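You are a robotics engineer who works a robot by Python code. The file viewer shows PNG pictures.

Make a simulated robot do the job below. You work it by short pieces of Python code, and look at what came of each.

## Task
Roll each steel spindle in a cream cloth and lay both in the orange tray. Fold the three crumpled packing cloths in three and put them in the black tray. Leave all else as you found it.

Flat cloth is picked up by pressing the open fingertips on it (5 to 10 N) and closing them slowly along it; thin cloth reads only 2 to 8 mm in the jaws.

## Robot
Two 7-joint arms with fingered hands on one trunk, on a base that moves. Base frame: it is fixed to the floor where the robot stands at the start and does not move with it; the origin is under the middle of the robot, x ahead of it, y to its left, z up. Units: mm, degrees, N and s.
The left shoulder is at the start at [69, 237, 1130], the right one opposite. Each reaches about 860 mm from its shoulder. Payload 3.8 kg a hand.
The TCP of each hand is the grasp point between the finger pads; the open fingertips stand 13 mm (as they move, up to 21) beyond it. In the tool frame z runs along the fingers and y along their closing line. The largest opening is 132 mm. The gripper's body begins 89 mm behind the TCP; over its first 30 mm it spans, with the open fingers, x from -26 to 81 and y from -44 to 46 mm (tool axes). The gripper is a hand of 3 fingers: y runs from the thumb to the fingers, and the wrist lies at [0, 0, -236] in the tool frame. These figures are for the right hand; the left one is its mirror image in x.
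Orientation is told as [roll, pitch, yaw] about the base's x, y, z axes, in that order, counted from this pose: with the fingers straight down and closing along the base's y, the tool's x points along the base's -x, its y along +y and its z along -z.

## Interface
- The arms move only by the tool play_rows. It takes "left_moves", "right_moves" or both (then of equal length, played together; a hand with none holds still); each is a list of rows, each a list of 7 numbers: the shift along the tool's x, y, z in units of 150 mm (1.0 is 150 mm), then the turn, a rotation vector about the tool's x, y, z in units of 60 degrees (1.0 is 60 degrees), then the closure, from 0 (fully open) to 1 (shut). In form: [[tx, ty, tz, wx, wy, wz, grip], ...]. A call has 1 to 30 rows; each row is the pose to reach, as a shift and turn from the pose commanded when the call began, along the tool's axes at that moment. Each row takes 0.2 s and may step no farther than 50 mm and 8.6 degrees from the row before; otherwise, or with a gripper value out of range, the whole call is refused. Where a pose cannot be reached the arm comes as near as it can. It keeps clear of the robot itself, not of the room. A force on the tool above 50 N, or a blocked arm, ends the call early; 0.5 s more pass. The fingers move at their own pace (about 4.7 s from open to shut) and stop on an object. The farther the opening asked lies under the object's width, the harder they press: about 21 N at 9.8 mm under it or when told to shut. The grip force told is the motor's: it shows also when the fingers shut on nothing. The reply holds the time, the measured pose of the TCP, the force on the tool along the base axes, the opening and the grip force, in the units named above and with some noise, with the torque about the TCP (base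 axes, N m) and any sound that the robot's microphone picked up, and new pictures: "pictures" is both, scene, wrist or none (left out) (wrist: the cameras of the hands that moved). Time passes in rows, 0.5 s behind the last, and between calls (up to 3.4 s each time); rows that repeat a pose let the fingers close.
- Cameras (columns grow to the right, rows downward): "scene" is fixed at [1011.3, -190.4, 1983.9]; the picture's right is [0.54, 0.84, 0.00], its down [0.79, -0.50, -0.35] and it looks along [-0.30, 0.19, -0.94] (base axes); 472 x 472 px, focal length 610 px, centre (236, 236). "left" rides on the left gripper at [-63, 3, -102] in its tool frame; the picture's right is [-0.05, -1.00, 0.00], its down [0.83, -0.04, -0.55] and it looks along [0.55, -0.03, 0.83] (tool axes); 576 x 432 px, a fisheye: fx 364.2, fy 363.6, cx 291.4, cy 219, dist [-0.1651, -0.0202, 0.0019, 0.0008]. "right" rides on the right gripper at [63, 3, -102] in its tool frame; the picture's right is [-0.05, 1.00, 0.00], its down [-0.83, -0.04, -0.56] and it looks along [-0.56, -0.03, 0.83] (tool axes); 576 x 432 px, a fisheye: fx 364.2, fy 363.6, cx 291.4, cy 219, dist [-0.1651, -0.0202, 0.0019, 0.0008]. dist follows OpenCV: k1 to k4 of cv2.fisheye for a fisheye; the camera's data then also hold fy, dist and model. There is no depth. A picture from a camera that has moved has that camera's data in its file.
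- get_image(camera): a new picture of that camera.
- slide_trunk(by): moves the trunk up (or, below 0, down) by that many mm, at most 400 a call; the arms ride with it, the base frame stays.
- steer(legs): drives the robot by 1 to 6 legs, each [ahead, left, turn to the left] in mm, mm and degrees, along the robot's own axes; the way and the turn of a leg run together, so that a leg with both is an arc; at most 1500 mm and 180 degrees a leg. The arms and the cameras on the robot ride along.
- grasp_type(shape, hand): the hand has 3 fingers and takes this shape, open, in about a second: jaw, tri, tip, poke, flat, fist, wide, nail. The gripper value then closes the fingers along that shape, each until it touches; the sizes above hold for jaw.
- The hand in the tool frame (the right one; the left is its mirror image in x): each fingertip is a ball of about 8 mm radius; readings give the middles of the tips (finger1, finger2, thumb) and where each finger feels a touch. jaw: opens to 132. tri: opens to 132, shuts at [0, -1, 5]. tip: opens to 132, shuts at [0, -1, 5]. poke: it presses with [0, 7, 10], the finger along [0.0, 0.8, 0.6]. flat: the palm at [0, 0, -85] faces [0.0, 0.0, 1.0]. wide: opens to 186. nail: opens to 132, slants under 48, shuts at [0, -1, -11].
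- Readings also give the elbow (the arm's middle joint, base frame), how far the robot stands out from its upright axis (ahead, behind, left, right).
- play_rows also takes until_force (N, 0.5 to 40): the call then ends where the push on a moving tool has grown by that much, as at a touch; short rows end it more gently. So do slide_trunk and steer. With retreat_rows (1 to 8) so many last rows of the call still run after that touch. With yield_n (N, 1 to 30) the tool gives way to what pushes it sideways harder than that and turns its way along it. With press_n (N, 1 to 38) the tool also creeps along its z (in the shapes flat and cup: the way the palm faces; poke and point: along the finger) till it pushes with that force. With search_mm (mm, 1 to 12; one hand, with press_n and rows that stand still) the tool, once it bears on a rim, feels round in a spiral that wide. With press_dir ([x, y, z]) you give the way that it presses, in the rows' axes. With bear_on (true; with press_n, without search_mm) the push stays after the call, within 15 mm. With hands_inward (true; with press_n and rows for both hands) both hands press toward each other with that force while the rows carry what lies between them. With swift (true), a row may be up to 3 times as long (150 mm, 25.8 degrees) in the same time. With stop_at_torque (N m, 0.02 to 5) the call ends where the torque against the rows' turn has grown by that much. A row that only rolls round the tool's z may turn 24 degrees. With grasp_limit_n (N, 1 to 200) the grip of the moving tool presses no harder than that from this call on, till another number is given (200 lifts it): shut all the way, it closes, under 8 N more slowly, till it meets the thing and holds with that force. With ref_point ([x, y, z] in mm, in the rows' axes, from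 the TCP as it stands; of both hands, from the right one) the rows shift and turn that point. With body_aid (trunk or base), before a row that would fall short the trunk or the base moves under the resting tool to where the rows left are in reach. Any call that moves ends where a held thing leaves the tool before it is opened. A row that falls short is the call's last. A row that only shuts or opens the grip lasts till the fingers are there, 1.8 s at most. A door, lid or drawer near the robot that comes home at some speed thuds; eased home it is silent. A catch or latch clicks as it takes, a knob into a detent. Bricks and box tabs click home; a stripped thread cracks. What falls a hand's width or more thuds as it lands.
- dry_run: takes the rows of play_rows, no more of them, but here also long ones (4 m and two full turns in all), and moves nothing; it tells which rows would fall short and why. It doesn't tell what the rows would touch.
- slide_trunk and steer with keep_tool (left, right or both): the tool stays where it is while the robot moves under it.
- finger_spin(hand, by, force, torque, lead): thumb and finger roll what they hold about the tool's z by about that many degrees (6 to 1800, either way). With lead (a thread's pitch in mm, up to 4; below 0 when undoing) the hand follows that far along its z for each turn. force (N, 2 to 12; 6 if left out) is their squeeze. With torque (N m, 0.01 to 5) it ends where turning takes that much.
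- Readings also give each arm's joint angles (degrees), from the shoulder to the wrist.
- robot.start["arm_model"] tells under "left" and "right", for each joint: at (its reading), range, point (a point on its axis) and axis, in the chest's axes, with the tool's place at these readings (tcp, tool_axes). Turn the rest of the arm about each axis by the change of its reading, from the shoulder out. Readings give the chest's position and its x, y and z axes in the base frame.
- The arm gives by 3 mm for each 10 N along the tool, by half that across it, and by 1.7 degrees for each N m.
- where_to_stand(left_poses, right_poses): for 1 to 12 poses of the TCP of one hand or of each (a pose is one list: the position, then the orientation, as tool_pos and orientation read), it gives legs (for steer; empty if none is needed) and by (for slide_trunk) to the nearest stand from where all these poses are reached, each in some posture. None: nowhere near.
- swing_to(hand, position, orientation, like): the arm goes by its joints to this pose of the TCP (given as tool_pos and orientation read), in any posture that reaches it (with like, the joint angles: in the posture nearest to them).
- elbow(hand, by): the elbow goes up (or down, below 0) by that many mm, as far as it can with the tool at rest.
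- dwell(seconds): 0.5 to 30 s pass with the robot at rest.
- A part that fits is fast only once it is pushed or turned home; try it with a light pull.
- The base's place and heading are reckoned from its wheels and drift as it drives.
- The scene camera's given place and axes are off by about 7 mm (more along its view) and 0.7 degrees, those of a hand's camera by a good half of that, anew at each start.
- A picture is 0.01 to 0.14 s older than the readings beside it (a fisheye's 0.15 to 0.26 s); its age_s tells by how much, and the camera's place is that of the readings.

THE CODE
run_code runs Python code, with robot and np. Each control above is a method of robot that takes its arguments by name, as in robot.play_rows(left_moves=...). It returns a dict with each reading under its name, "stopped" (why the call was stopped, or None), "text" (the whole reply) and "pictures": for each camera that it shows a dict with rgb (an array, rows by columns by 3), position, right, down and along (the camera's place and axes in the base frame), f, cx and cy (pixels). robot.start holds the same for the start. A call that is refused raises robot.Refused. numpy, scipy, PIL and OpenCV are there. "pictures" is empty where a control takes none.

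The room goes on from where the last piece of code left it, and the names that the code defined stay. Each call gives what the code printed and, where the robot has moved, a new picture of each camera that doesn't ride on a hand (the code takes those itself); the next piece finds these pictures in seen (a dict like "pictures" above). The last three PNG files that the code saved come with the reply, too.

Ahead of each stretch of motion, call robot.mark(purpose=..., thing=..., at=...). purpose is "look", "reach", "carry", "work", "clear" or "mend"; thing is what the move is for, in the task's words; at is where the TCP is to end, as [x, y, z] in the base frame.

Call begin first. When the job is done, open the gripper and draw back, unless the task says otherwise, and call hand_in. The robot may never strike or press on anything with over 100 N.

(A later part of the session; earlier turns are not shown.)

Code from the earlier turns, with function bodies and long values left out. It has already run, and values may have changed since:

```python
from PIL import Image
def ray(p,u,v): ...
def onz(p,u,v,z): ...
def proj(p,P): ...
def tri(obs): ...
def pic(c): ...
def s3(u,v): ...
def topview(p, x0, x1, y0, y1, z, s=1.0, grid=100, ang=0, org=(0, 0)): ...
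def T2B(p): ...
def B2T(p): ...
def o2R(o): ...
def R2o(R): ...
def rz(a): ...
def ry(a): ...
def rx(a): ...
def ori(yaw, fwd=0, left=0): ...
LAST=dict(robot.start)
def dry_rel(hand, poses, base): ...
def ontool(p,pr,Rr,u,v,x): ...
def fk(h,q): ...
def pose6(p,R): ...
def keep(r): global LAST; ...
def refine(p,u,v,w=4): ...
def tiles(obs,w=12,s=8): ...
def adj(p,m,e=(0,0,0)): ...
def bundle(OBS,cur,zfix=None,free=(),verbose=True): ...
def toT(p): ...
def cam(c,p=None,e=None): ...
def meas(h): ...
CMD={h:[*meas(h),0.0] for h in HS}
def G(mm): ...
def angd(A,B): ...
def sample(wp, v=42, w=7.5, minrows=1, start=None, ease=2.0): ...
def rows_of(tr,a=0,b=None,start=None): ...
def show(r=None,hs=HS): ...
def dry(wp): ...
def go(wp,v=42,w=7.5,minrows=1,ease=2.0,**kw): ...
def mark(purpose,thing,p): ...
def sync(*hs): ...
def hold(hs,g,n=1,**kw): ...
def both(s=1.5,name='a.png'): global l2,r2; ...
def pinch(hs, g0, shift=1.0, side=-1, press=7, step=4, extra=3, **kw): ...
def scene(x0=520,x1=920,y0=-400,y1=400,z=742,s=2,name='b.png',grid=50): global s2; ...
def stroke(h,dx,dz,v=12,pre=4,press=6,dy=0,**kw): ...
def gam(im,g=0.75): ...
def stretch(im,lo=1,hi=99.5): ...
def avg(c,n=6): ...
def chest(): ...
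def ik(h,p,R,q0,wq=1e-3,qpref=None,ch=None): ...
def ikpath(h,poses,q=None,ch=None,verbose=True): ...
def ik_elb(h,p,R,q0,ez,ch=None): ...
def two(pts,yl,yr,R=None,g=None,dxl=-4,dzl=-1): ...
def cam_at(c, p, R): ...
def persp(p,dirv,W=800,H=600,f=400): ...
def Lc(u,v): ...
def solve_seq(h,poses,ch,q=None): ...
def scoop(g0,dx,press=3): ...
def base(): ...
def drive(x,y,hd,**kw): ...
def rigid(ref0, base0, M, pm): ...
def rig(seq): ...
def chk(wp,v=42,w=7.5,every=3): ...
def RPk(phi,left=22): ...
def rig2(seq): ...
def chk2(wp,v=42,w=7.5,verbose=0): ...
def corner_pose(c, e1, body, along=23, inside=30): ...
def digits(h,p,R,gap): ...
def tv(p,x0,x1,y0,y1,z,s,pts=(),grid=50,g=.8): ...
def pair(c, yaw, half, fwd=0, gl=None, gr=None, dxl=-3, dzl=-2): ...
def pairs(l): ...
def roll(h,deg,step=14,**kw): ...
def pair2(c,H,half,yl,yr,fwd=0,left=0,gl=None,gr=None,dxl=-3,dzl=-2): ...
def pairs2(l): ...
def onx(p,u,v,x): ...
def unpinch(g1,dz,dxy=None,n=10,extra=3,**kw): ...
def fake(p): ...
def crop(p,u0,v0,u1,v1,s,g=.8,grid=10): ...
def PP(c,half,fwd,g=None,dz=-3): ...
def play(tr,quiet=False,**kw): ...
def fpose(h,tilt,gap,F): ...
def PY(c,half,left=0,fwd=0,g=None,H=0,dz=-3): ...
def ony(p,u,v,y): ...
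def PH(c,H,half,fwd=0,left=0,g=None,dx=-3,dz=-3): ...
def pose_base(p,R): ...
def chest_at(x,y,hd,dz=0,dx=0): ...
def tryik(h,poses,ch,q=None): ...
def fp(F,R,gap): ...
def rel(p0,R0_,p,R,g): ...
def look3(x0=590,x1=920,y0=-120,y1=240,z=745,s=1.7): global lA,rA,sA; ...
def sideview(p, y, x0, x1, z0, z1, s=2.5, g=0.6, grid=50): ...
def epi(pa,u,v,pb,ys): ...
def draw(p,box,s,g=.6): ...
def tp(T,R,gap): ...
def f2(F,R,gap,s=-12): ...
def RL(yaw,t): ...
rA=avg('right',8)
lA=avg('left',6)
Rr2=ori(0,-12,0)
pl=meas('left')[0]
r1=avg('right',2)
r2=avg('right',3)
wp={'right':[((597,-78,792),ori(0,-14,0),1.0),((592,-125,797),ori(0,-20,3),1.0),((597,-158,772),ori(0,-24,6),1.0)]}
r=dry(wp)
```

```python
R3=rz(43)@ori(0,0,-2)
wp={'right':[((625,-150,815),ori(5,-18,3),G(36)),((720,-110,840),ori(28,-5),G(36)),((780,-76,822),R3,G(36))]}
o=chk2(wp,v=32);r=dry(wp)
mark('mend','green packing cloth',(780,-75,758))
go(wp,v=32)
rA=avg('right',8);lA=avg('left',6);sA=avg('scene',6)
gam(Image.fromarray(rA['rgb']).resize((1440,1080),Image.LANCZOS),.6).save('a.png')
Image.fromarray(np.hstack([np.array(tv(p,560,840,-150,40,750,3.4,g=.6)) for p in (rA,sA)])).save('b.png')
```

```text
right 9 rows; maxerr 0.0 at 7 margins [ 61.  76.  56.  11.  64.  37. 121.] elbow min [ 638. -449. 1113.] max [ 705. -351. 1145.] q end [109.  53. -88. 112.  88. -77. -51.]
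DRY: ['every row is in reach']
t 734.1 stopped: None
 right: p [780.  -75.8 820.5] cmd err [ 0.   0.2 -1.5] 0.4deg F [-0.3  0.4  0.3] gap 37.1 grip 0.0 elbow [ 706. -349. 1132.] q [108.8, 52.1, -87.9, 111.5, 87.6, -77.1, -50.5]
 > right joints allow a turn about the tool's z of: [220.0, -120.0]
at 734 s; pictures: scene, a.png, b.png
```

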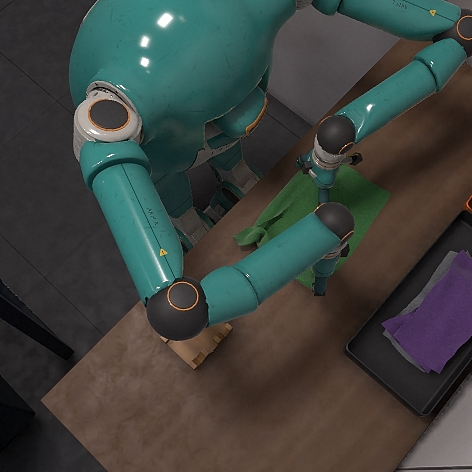

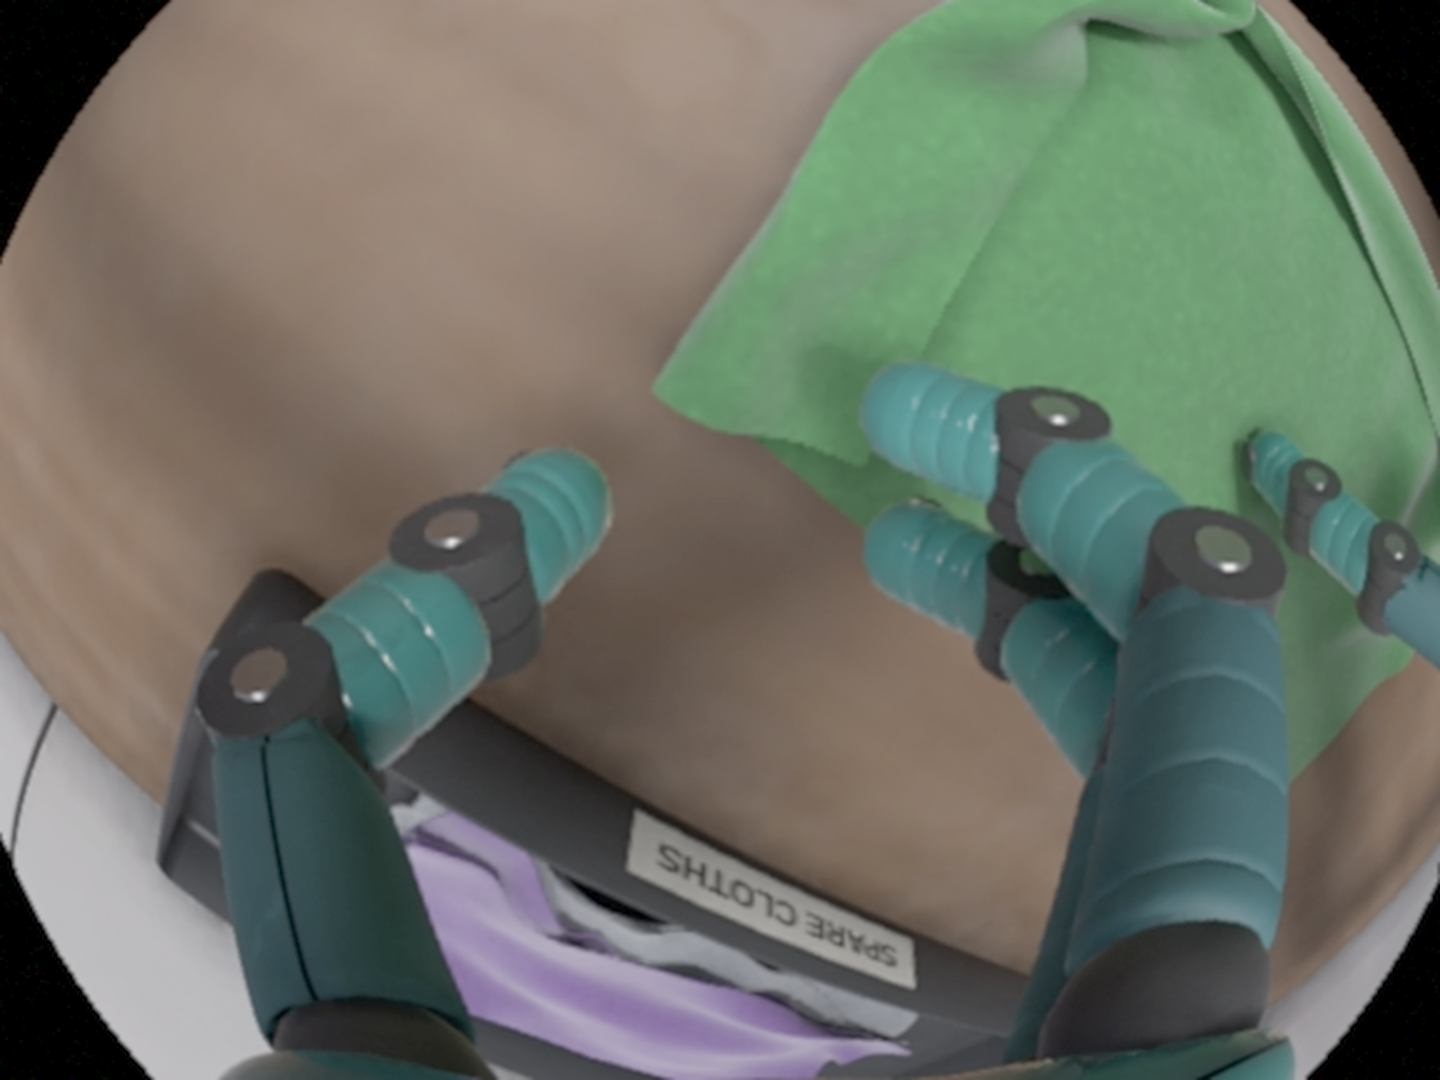

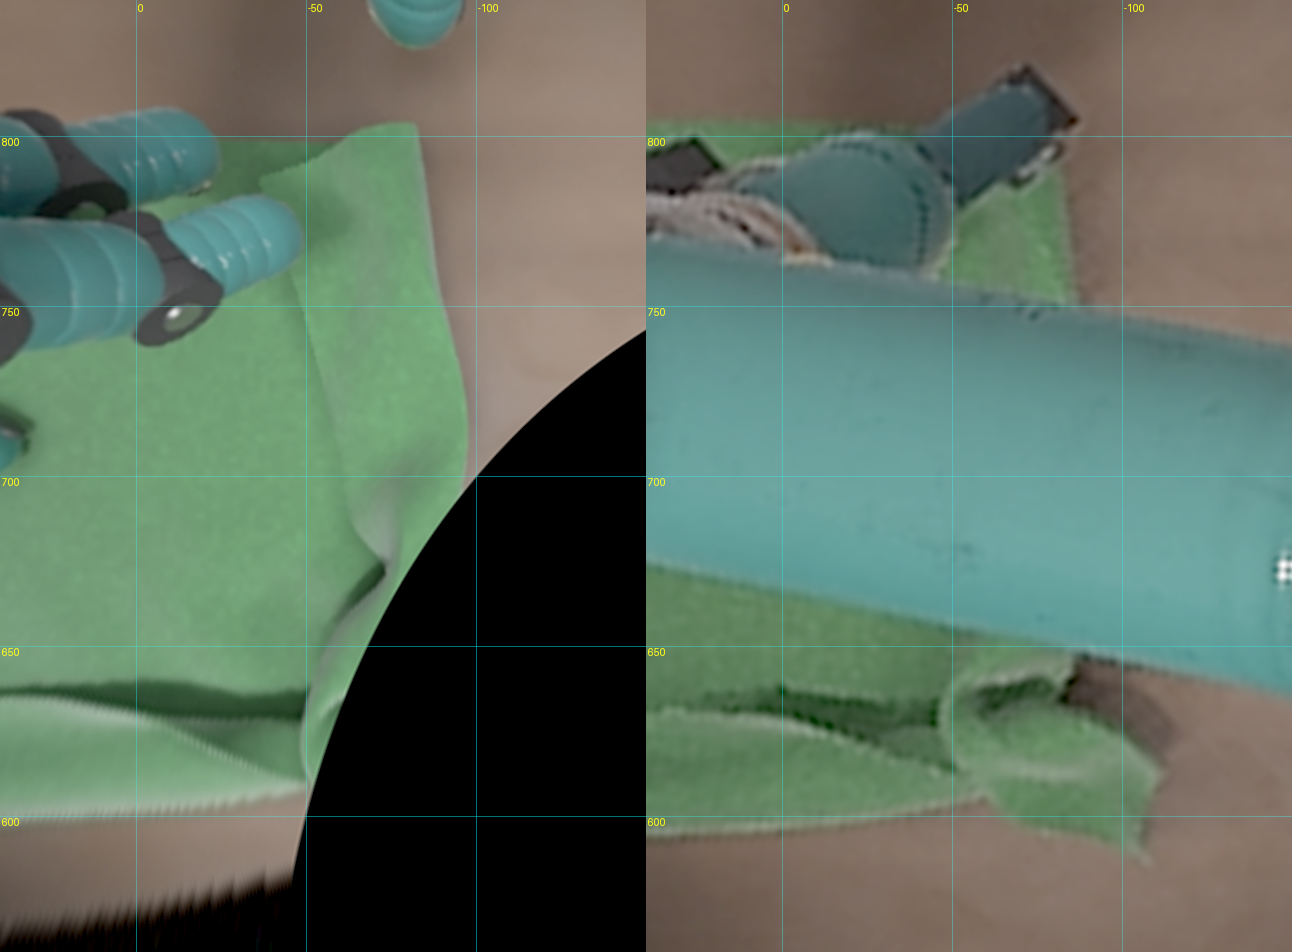

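```python
R3=rz(42)@ori(0,0,-3)
mark('mend','green packing cloth',fp(np.array([818,-165,752.]),R3,36)[0])
go({'right':[fp(np.array([770,-57,757.]),R3,36)]},v=18,quiet=True)
r=hold('right',None,3,press_n=4);sync('right')
F=np.mean(digits('right',*meas('right'),36)[:2],0);print(F.round(1),B2T(LAST['right_wrist_torque']).round(2))
R4=rz(36)@ori(0,0,-3)
tr=sample({'right':[fp(np.array([800,-108,F[2]]),R3,36),fp(np.array([817,-165,F[2]]),R4,36)]},v=9)
r=play(tr,press_n=4);sync('right');show()
look3(530,880,-240,220,744,1.35)
```

```text
t 736.8 stopped: None
 right: p [786.8 -76.  758.1] cmd err [-0.4  0.2 -4.8] 0.2deg F [-0.8  0.5  2.8] gap 37.1 grip 0.1 elbow [ 711. -339. 1098.] q [103.9, 48.4, -92.1, 107.4, 80.4, -72.3, -49.1]
 > right joints allow a turn about the tool's z of: [240.0, -120.0]
[769.6 -56.9 751.7] [-0.02  0.01  0.02]
t 740.2 stopped: None
 right: p [ 832.3 -185.9  757.8] cmd err [ 0.2 -0.1  0.3] 0.4deg F [-1.   1.8  2.7] gap 37.8 grip 0.0 elbow [ 672. -408. 1106.] q [99.8, 62.2, -90.7, 102.8, 83.5, -69.5, -62.6]
 > right joints allow a turn about the tool's z of: [230.0, -110.0]
t 740.2 stopped: None
 left: p [637.1  90.1 754.3] cmd err [-0.7  0.2  0.4] 0.6deg F [ 0.6 -1.6  5.3] gap 129.5 grip 0.1 elbow [ 702.  394. 1050.] q [92.5, 51.4, -86.4, 133.4, -109.2, 75.6, 69.3]
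 right: p [ 832.3 -185.9  757.8] cmd err [0. 0. 0.] 0.0deg F [-1.   1.8  2.7] gap 37.8 grip 0.0 elbow [ 672. -408. 1106.] q [99.8, 62.2, -90.7, 102.8, 83.5, -69.5, -62.6]
 > right joints allow a turn about the tool's z of: [230.0, -110.0]
at 741 s; pictures: scene, a.png, b.png
```

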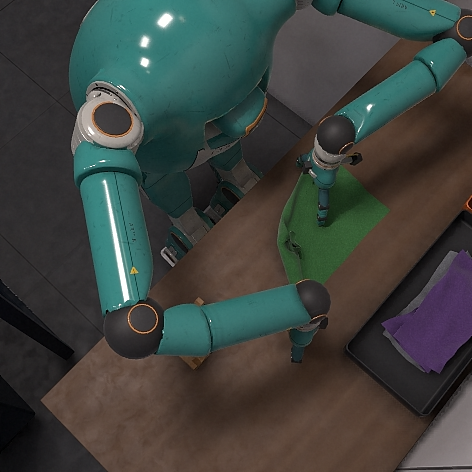

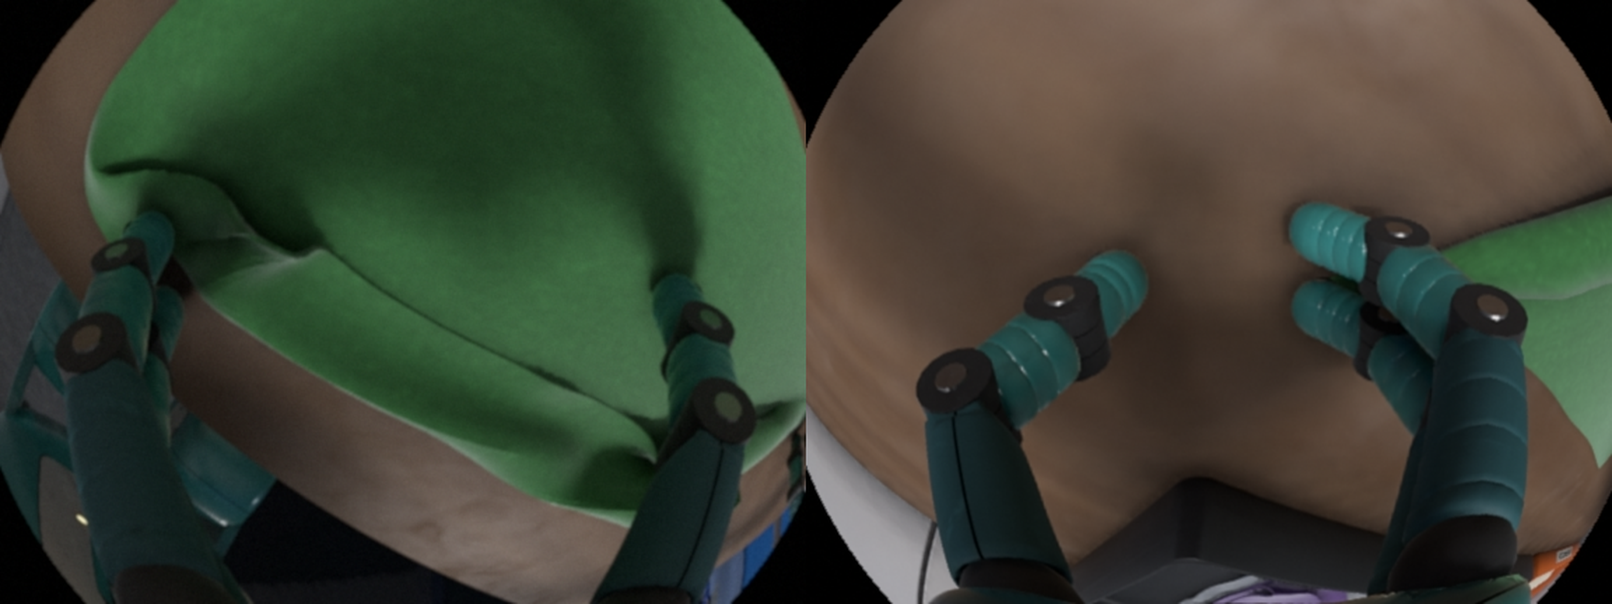

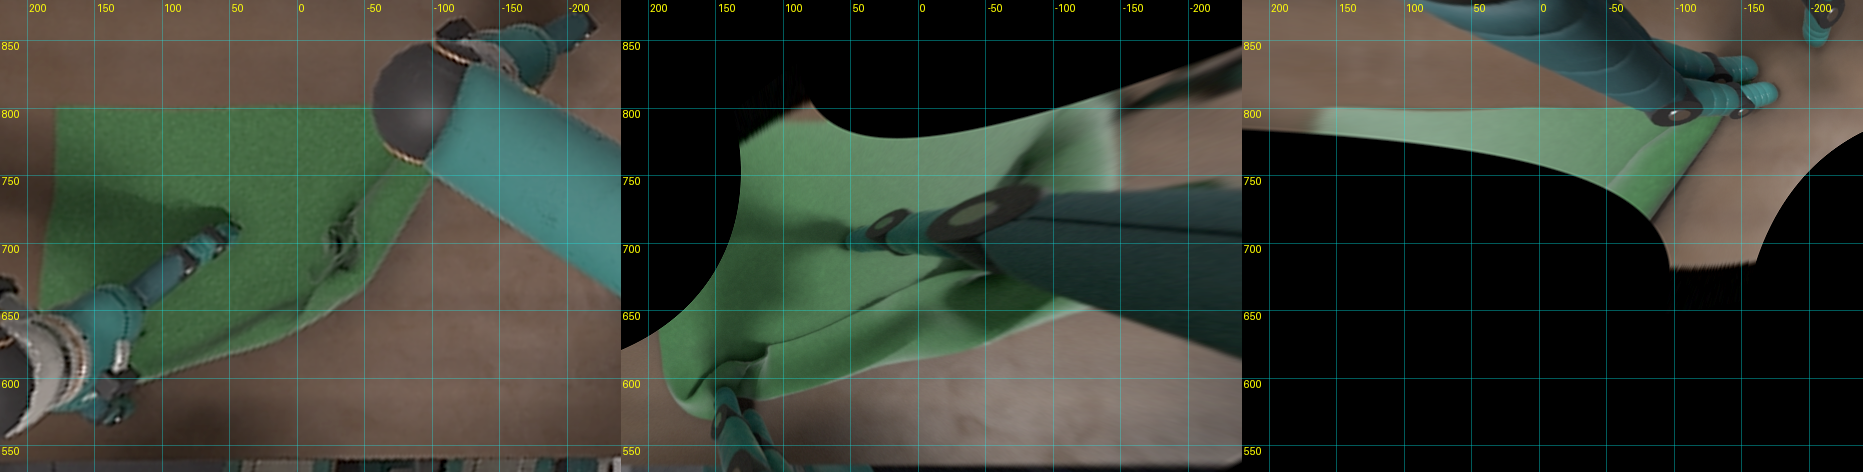

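```python
R5=ori(20,-8,0)
wp={'right':[((822,-175,800),rz(34)@ori(0,0,-2),G(70)),((770,-110,835),ori(26,-4),G(70)),((705,-45,826),R5,G(70))]}
r=dry(wp)
mark('mend','green packing cloth',(700,-35,765))
go(wp,v=30)
rA=avg('right',12);lA=avg('left',8);sA=avg('scene',6)
gam(Image.fromarray(rA['rgb']).resize((1440,1080),Image.LANCZOS),.6).save('a.png')
Image.fromarray(crop(rA,230,70,400,240,7,g=.55)).save('b.png')
```

```text
DRY: ['every row is in reach']
t 742.9 stopped: None
 right: p [704.9 -44.9 823.6] cmd err [-0.1  0.1 -2.4] 0.7deg F [0.2 0.7 0.6] gap 68.9 grip 0.0 elbow [ 712. -332. 1127.] q [108.5, 48.7, -86.6, 116.6, 95.5, -77.5, -20.7]
 > right joints allow a turn about the tool's z of: [190.0, -150.0]
at 743 s; pictures: scene, a.png, b.png
```

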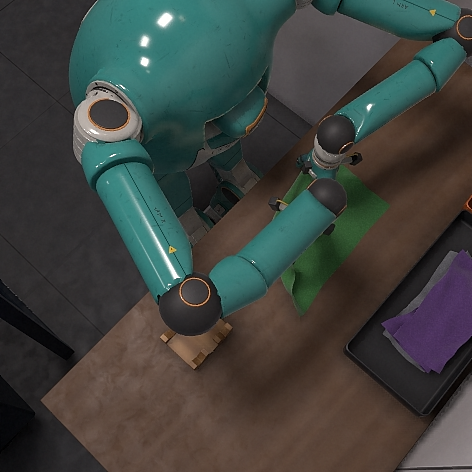

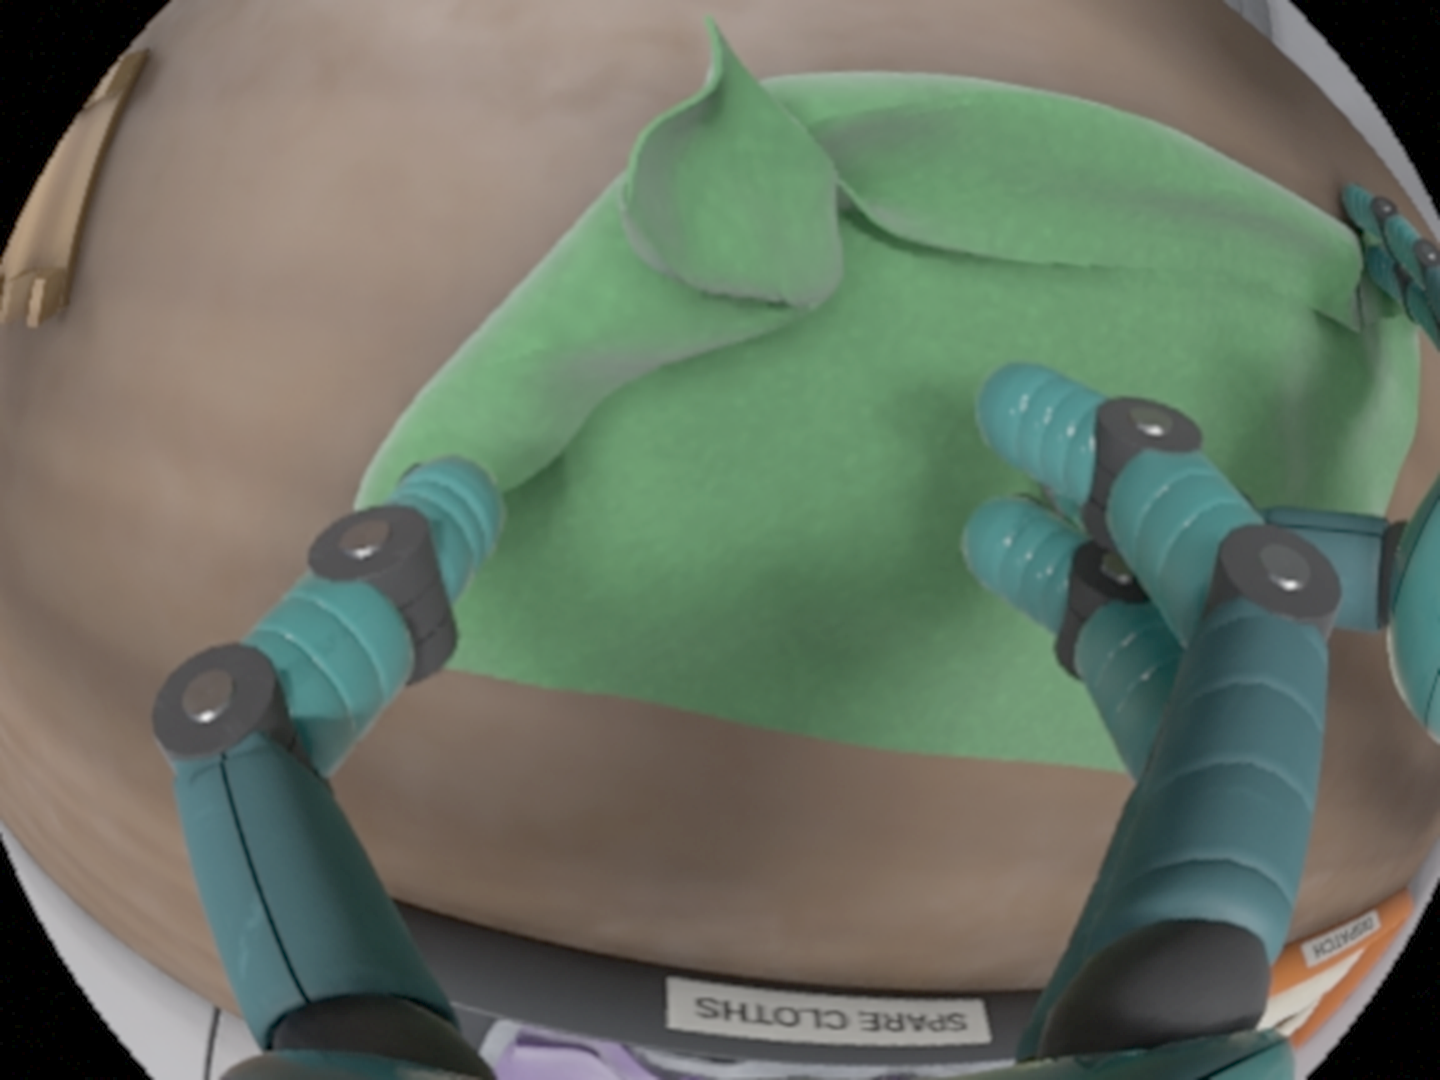

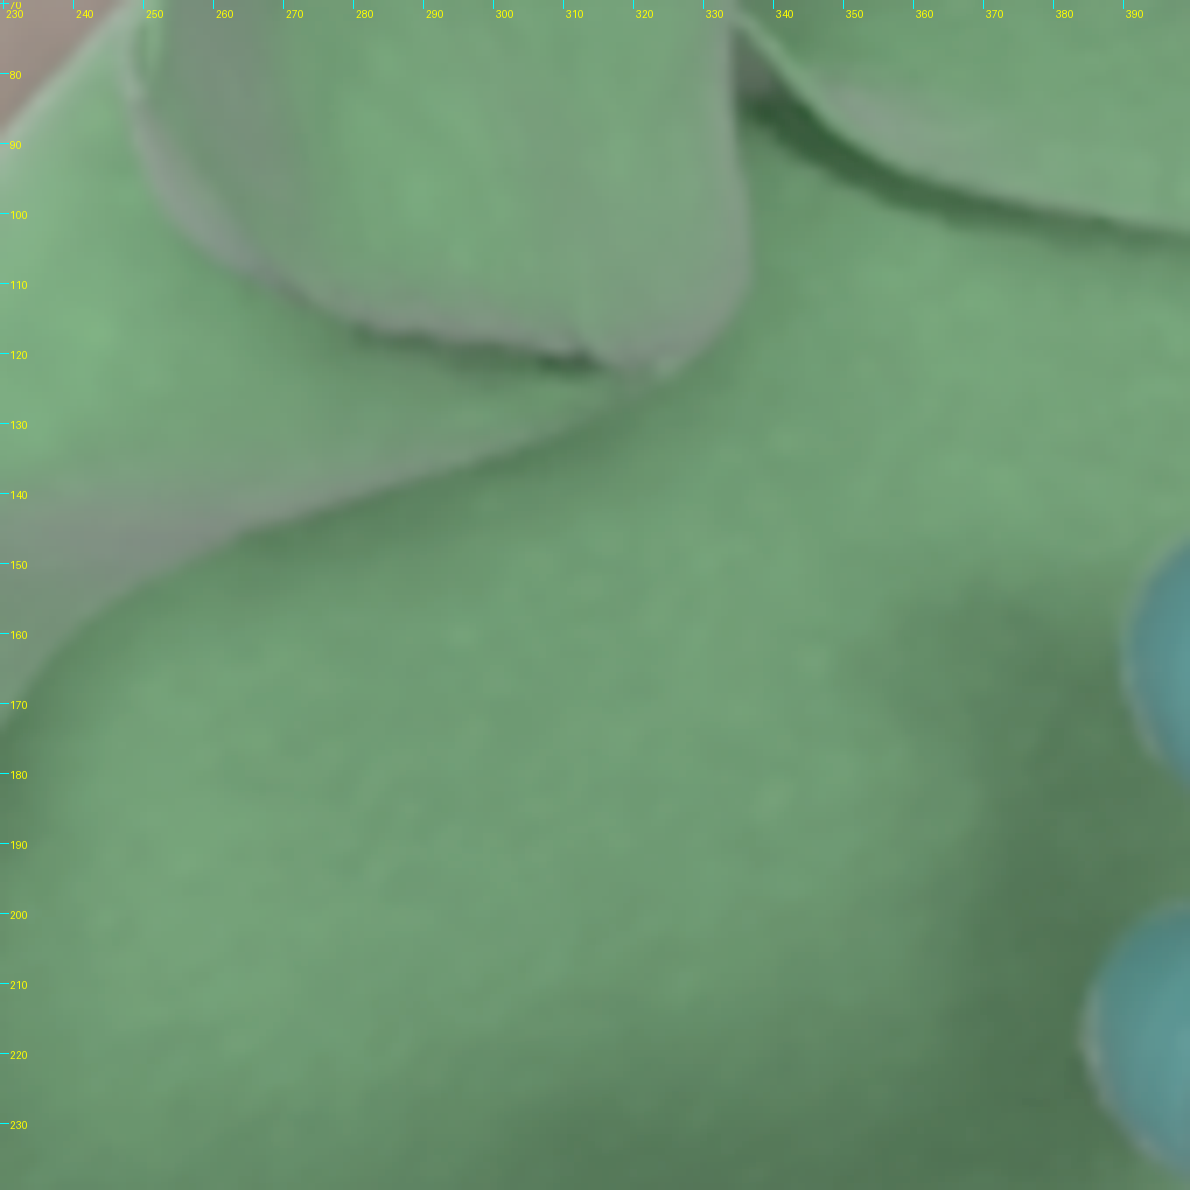

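```python
rB0=rA
Image.fromarray(np.hstack([crop(lA,400,260,576,432,5,g=.55),crop(rA,220,0,396,172,5,g=.55)])).save('a.png')
print(rA['position'],lA['position'])
for z in (770,790,810,830): 
    P=onz(rA,284,8,z);print(z,P.round(0),proj(lA,P).round(0))
```

```text
[659.58634702 -61.5281122  935.45048913] [677.68588955 153.89776068 848.93136333]
770 [632. -68. 770.] [[416. 395.]]
790 [635. -67. 790.] [[422. 417.]]
810 [639. -67. 810.] [[429. 437.]]
830 [642. -66. 830.] [[434. 457.]]
at 743 s; pictures: a.png
```

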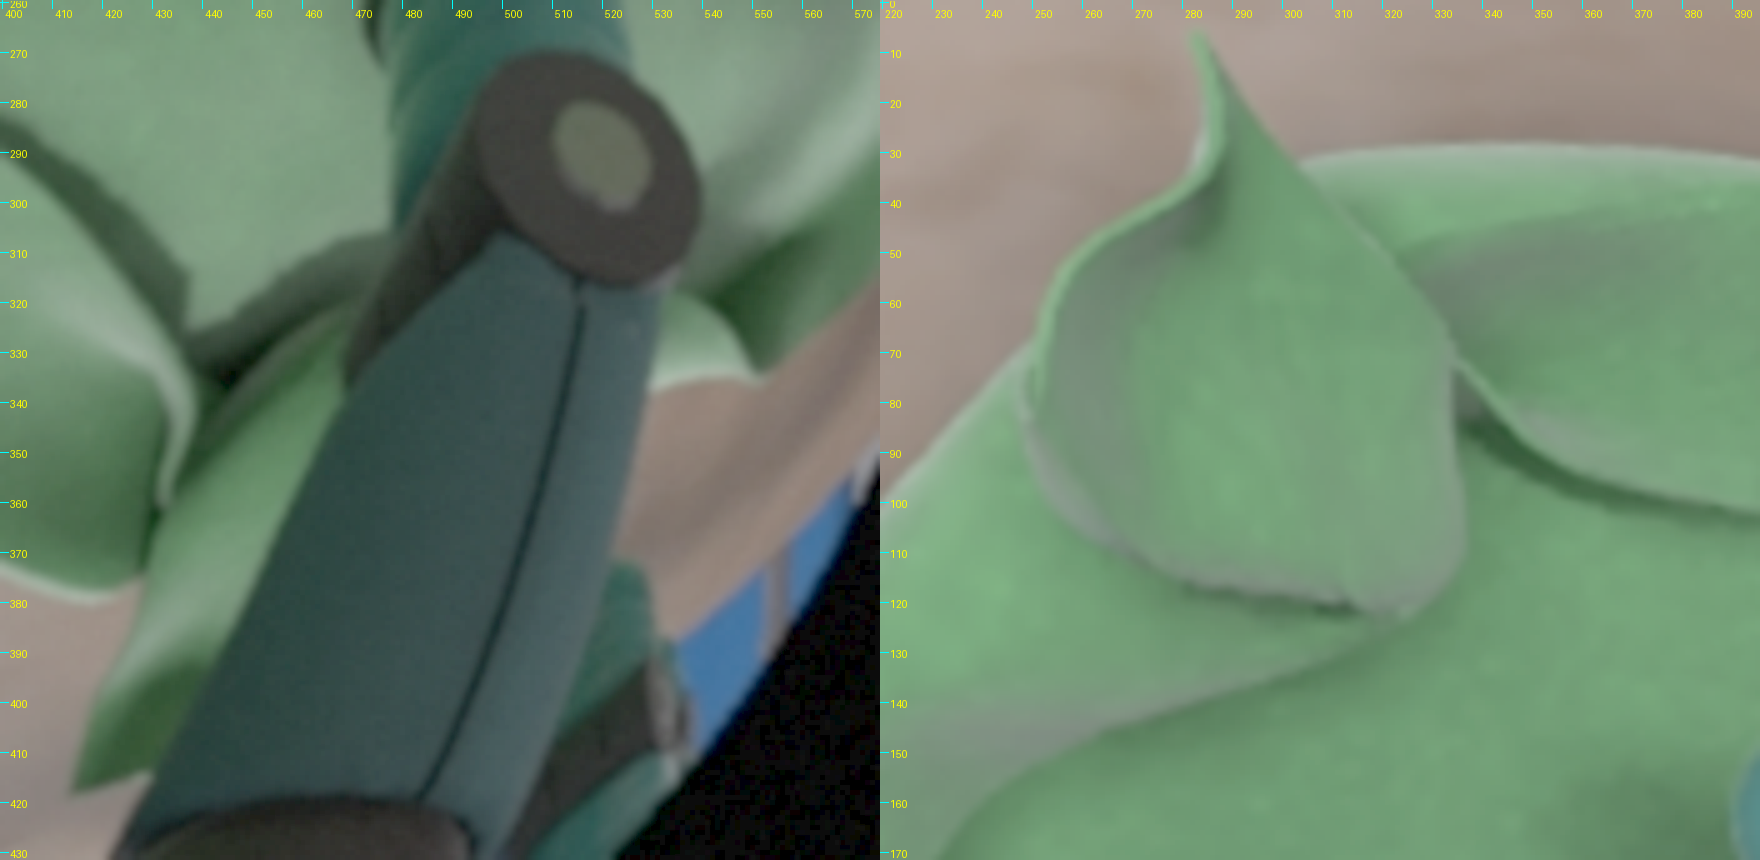

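```python
print(tri([(rA,283,7),(lA,414,418)]),tri([(rA,287,32),(lA,430,413)]),tri([(rA,303,32),(lA,420,398)]),tri([(rA,333,70),(lA,431,365)]))
R6=ori(5,-8,0)
mark('mend','green packing cloth',(648,-62,786))
go({'right':[((655,-60,822),R6,G(44)),((649,-63,788),R6,G(44))]},v=[22,12])
r1=avg('right',3);l1=avg('left',3)
Image.fromarray(np.hstack([crop(r1,170,90,440,330,4,g=.55),crop(l1,380,312,500,432,8,g=.55)])).save('a.png')
```

```text
(array([632.2, -67.6, 788.3]), [2.6, 2.6]) (array([644.2, -62.4, 790.5]), [2.4, 2.4]) (array([640.4, -55.7, 777.6]), [3.0, 3.0]) (array([653.9, -35.9, 764.6]), [3.1, 3.1])
t 744.8 stopped: None
 right: p [649.3 -62.7 785. ] cmd err [ 0.3  0.3 -3. ] 0.5deg F [-0.2  0.6  0.6] gap 44.1 grip 0.1 elbow [ 708. -345. 1106.] q [104.5, 50.1, -91.1, 127.4, 86.8, -73.3, 3.5]
 > right joints allow a turn about the tool's z of: [170.0, -170.0]
at 745 s; pictures: scene
```

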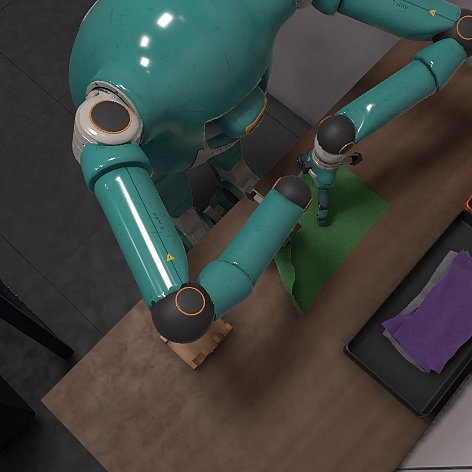

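```python
r1=avg('right',4);l1=avg('left',4)
Image.fromarray(crop(r1,170,90,440,330,4,g=.55)).save('d.png')
Image.fromarray(crop(l1,370,300,510,432,7,g=.55)).save('e.png')
```

```text
at 745 s; pictures: d.png, e.png
```

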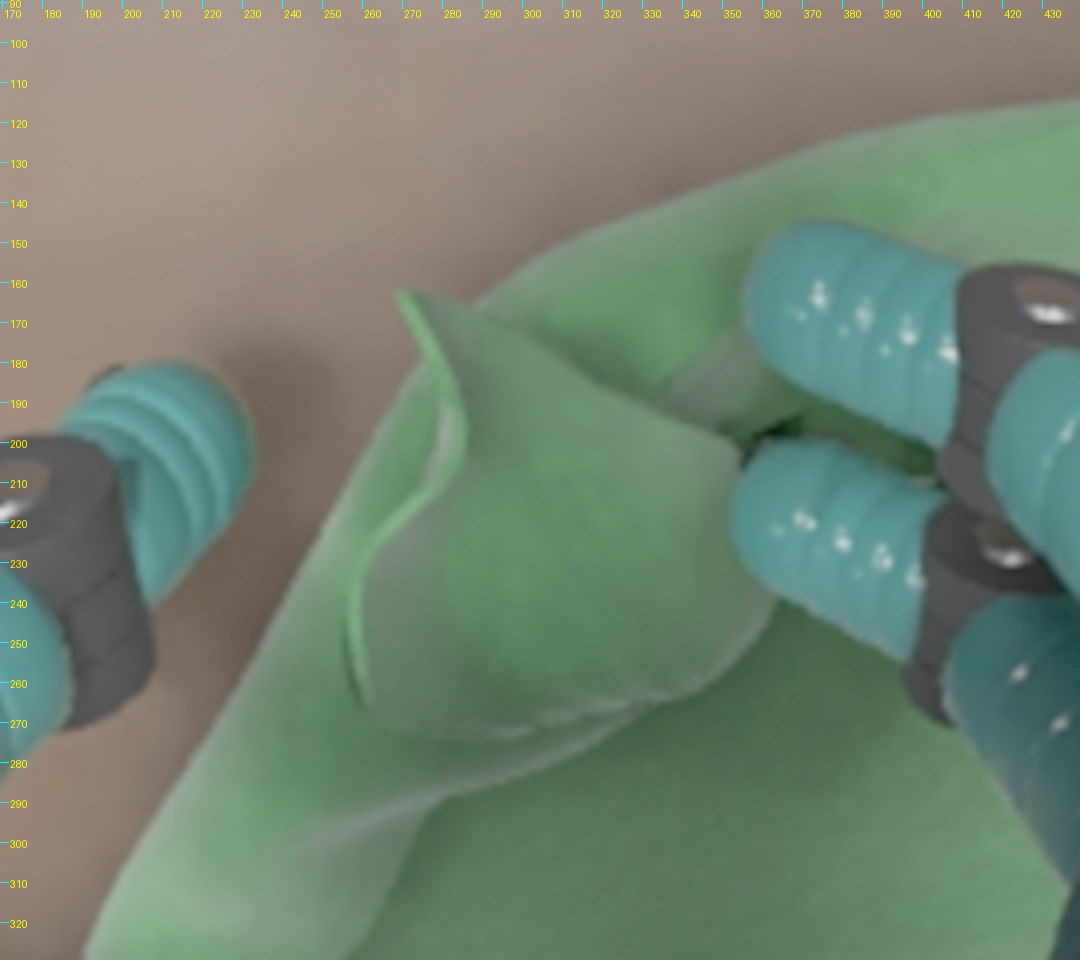

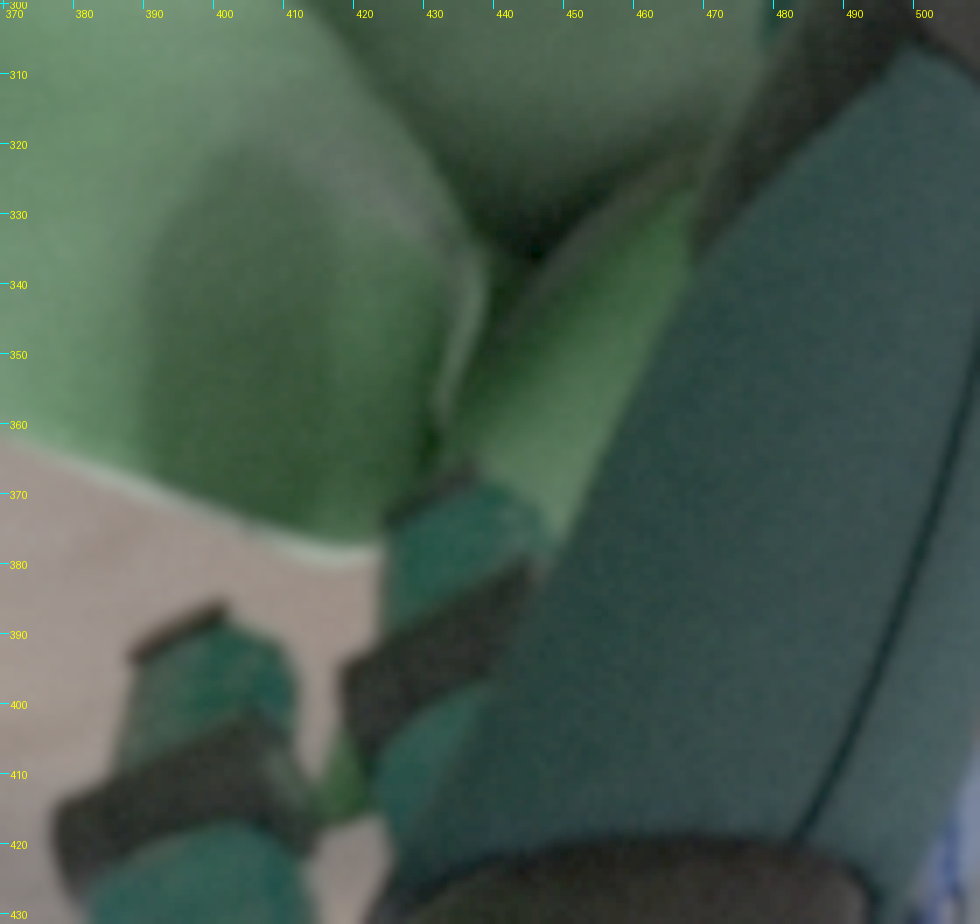

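```python
print(tri([(rB0,283,7),(r1,269.5,162)]),tri([(rB0,287,30),(r1,284,198)]),tri([(rB0,255,55),(r1,260,228)]),tri([(rB0,333,70),(r1,353,203)]))
print([d.round(0) for d in digits('right',*meas('right'),44)])
go({'right':[((649,-64,785),R6,G(44))]},v=8,quiet=True)
r=hold('right',1.0,2)
r2=avg('right',4)
Image.fromarray(crop(r2,170,90,440,330,4,g=.55)).save('f.png')
```

```text
(array([634.5, -68.7, 786.7]), [0.6, 0.6]) (array([645.6, -63.6, 789.7]), [0.6, 0.6]) (array([660.1, -72.6, 783.1]), [0.0, 0.0]) (array([657. , -36.5, 764.4]), [0.2, 0.2])
[array([634., -34., 782.]), array([658., -32., 778.]), array([651., -93., 781.])]
t 749.1 stopped: stopped in row 2 (right hand): the force on the tool passed its limit at 51 N (the readings are from after the stop); the commanded pose is now the measured one
 right: p [649.  -64.2 782.8] cmd err [0. 0. 0.] 0.0deg F [-0.3  0.5  0.7] gap 0.0 grip 21.2 elbow [ 707. -347. 1104.] q [104.2, 50.3, -91.3, 127.3, 86.6, -73.2, 3.3]
 > right joints allow a turn about the tool's z of: [170.0, -170.0]
 > stops so far: 1, the hardest at 51 N
 > stopped in row 2 (right hand): the force on the tool passed its limit at 51 N (the readings are from after the stop); the commanded pose is now the measured one
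at 749 s; hardest force stop 51 N; pictures: scene, f.png
```

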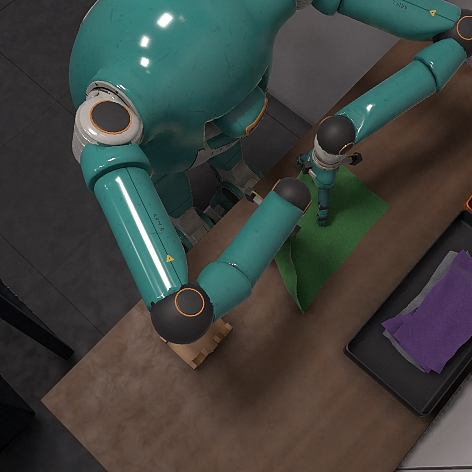

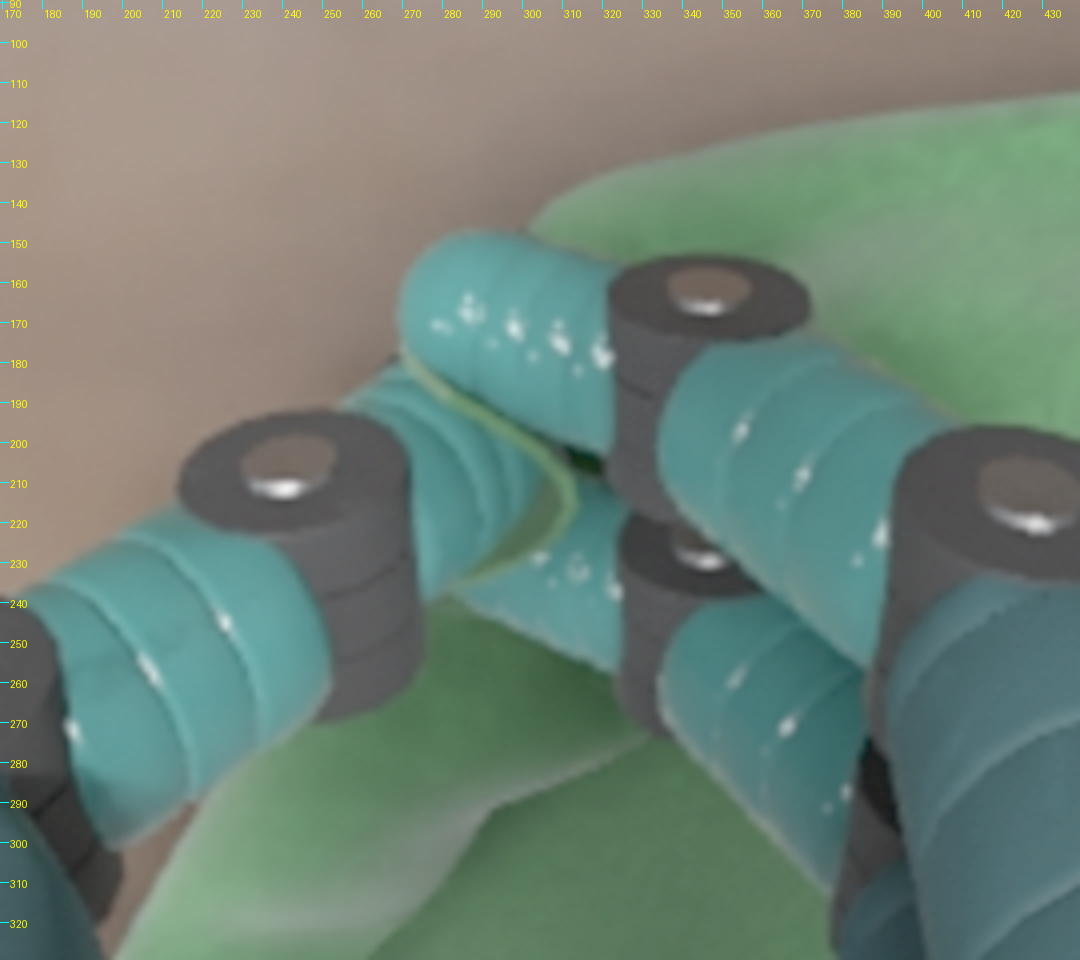

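```python
sync('right');CMD['right'][2]=1.0
wp={'right':[((652,-65,795),ori(5,-7),1.0),((700,-85,950),ori(25,10),1.0),((765,-105,1110),ori(52,30),1.0),((795,-110,1212),ori(70,44),1.0)],
    'left':[((645,105,820),rz(58)@ori(0,-2,0),G(110)),((720,150,890),ori(72,0,-22),G(50)),((780,135,915),ori(85,0,-52),G(50)),((795,110,920),ori(90,0,-66),G(50))]}
o=chk2(wp,v=32);r=dry(wp)
if 'every row' in r['text'] and o['left'][1][:,1].max()<542:
    mark('mend','green packing cloth',(795,-110,1212))
    go(wp,v=[24,30,32,30])
```

```text
right 17 rows; maxerr 0.0 at 6 margins [26. 73. 56.  8. 65. 17. 94.] elbow min [ 607. -400. 1105.] max [ 707. -348. 1303.] q end [144.  71. -67. 121.  92. -98. -78.]
left 17 rows; maxerr 0.0 at 12 margins [70. 61. 62.  4. 57. 35. 99.] elbow min [ 577.  397. 1063.] max [ 704.  534. 1143.] q end [ 68.  79. -53. 111. -35.  42.  14.]
DRY: ['every row is in reach']
t 753.4 stopped: None
 right: p [ 795.9 -109.8 1212.5] cmd err [0.9 0.2 0.5] 0.1deg F [-0.4  0.6 -1.1] gap 0.0 grip 20.9 elbow [ 608. -397. 1302.] q [143.5, 70.6, -66.4, 121.0, 91.4, -97.7, -78.6]
 left: p [795.4 110.2 918.5] cmd err [ 0.4  0.2 -1.5] 0.5deg F [-0.2  0.1 -0.9] gap 50.4 grip 0.0 elbow [ 583.  529. 1070.] q [68.6, 79.5, -54.7, 111.3, -34.8, 41.2, 14.0]
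 > left joints allow a turn about the tool's z of: [210.0, -220.0]
 > right joints allow a turn about the tool's z of: [250.0, -90.0]
 > stops so far: 1, the hardest at 51 N
at 753 s; pictures: scene
```

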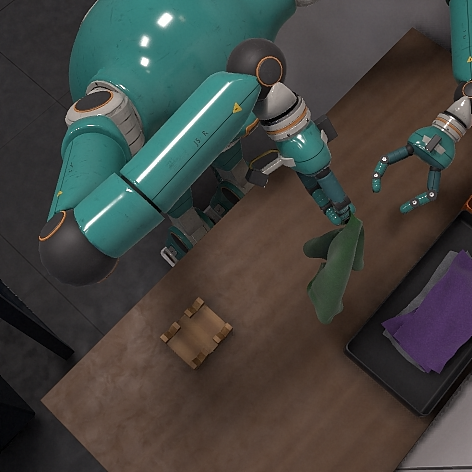

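```python
sA=avg('scene',6); lA=avg('left',12); rA=avg('right',5)
Image.fromarray(crop(lA,170,40,430,432,3,g=.5,grid=20)[::-1,::-1]).save('a.png')
gam(Image.fromarray(rA['rgb']).resize((1152,864),Image.LANCZOS),.7).save('b.png')
Image.fromarray(crop(sA,250,170,410,340,5,g=.6)).save('c.png')
```

```text
at 755 s; pictures: a.png, b.png, c.png
```

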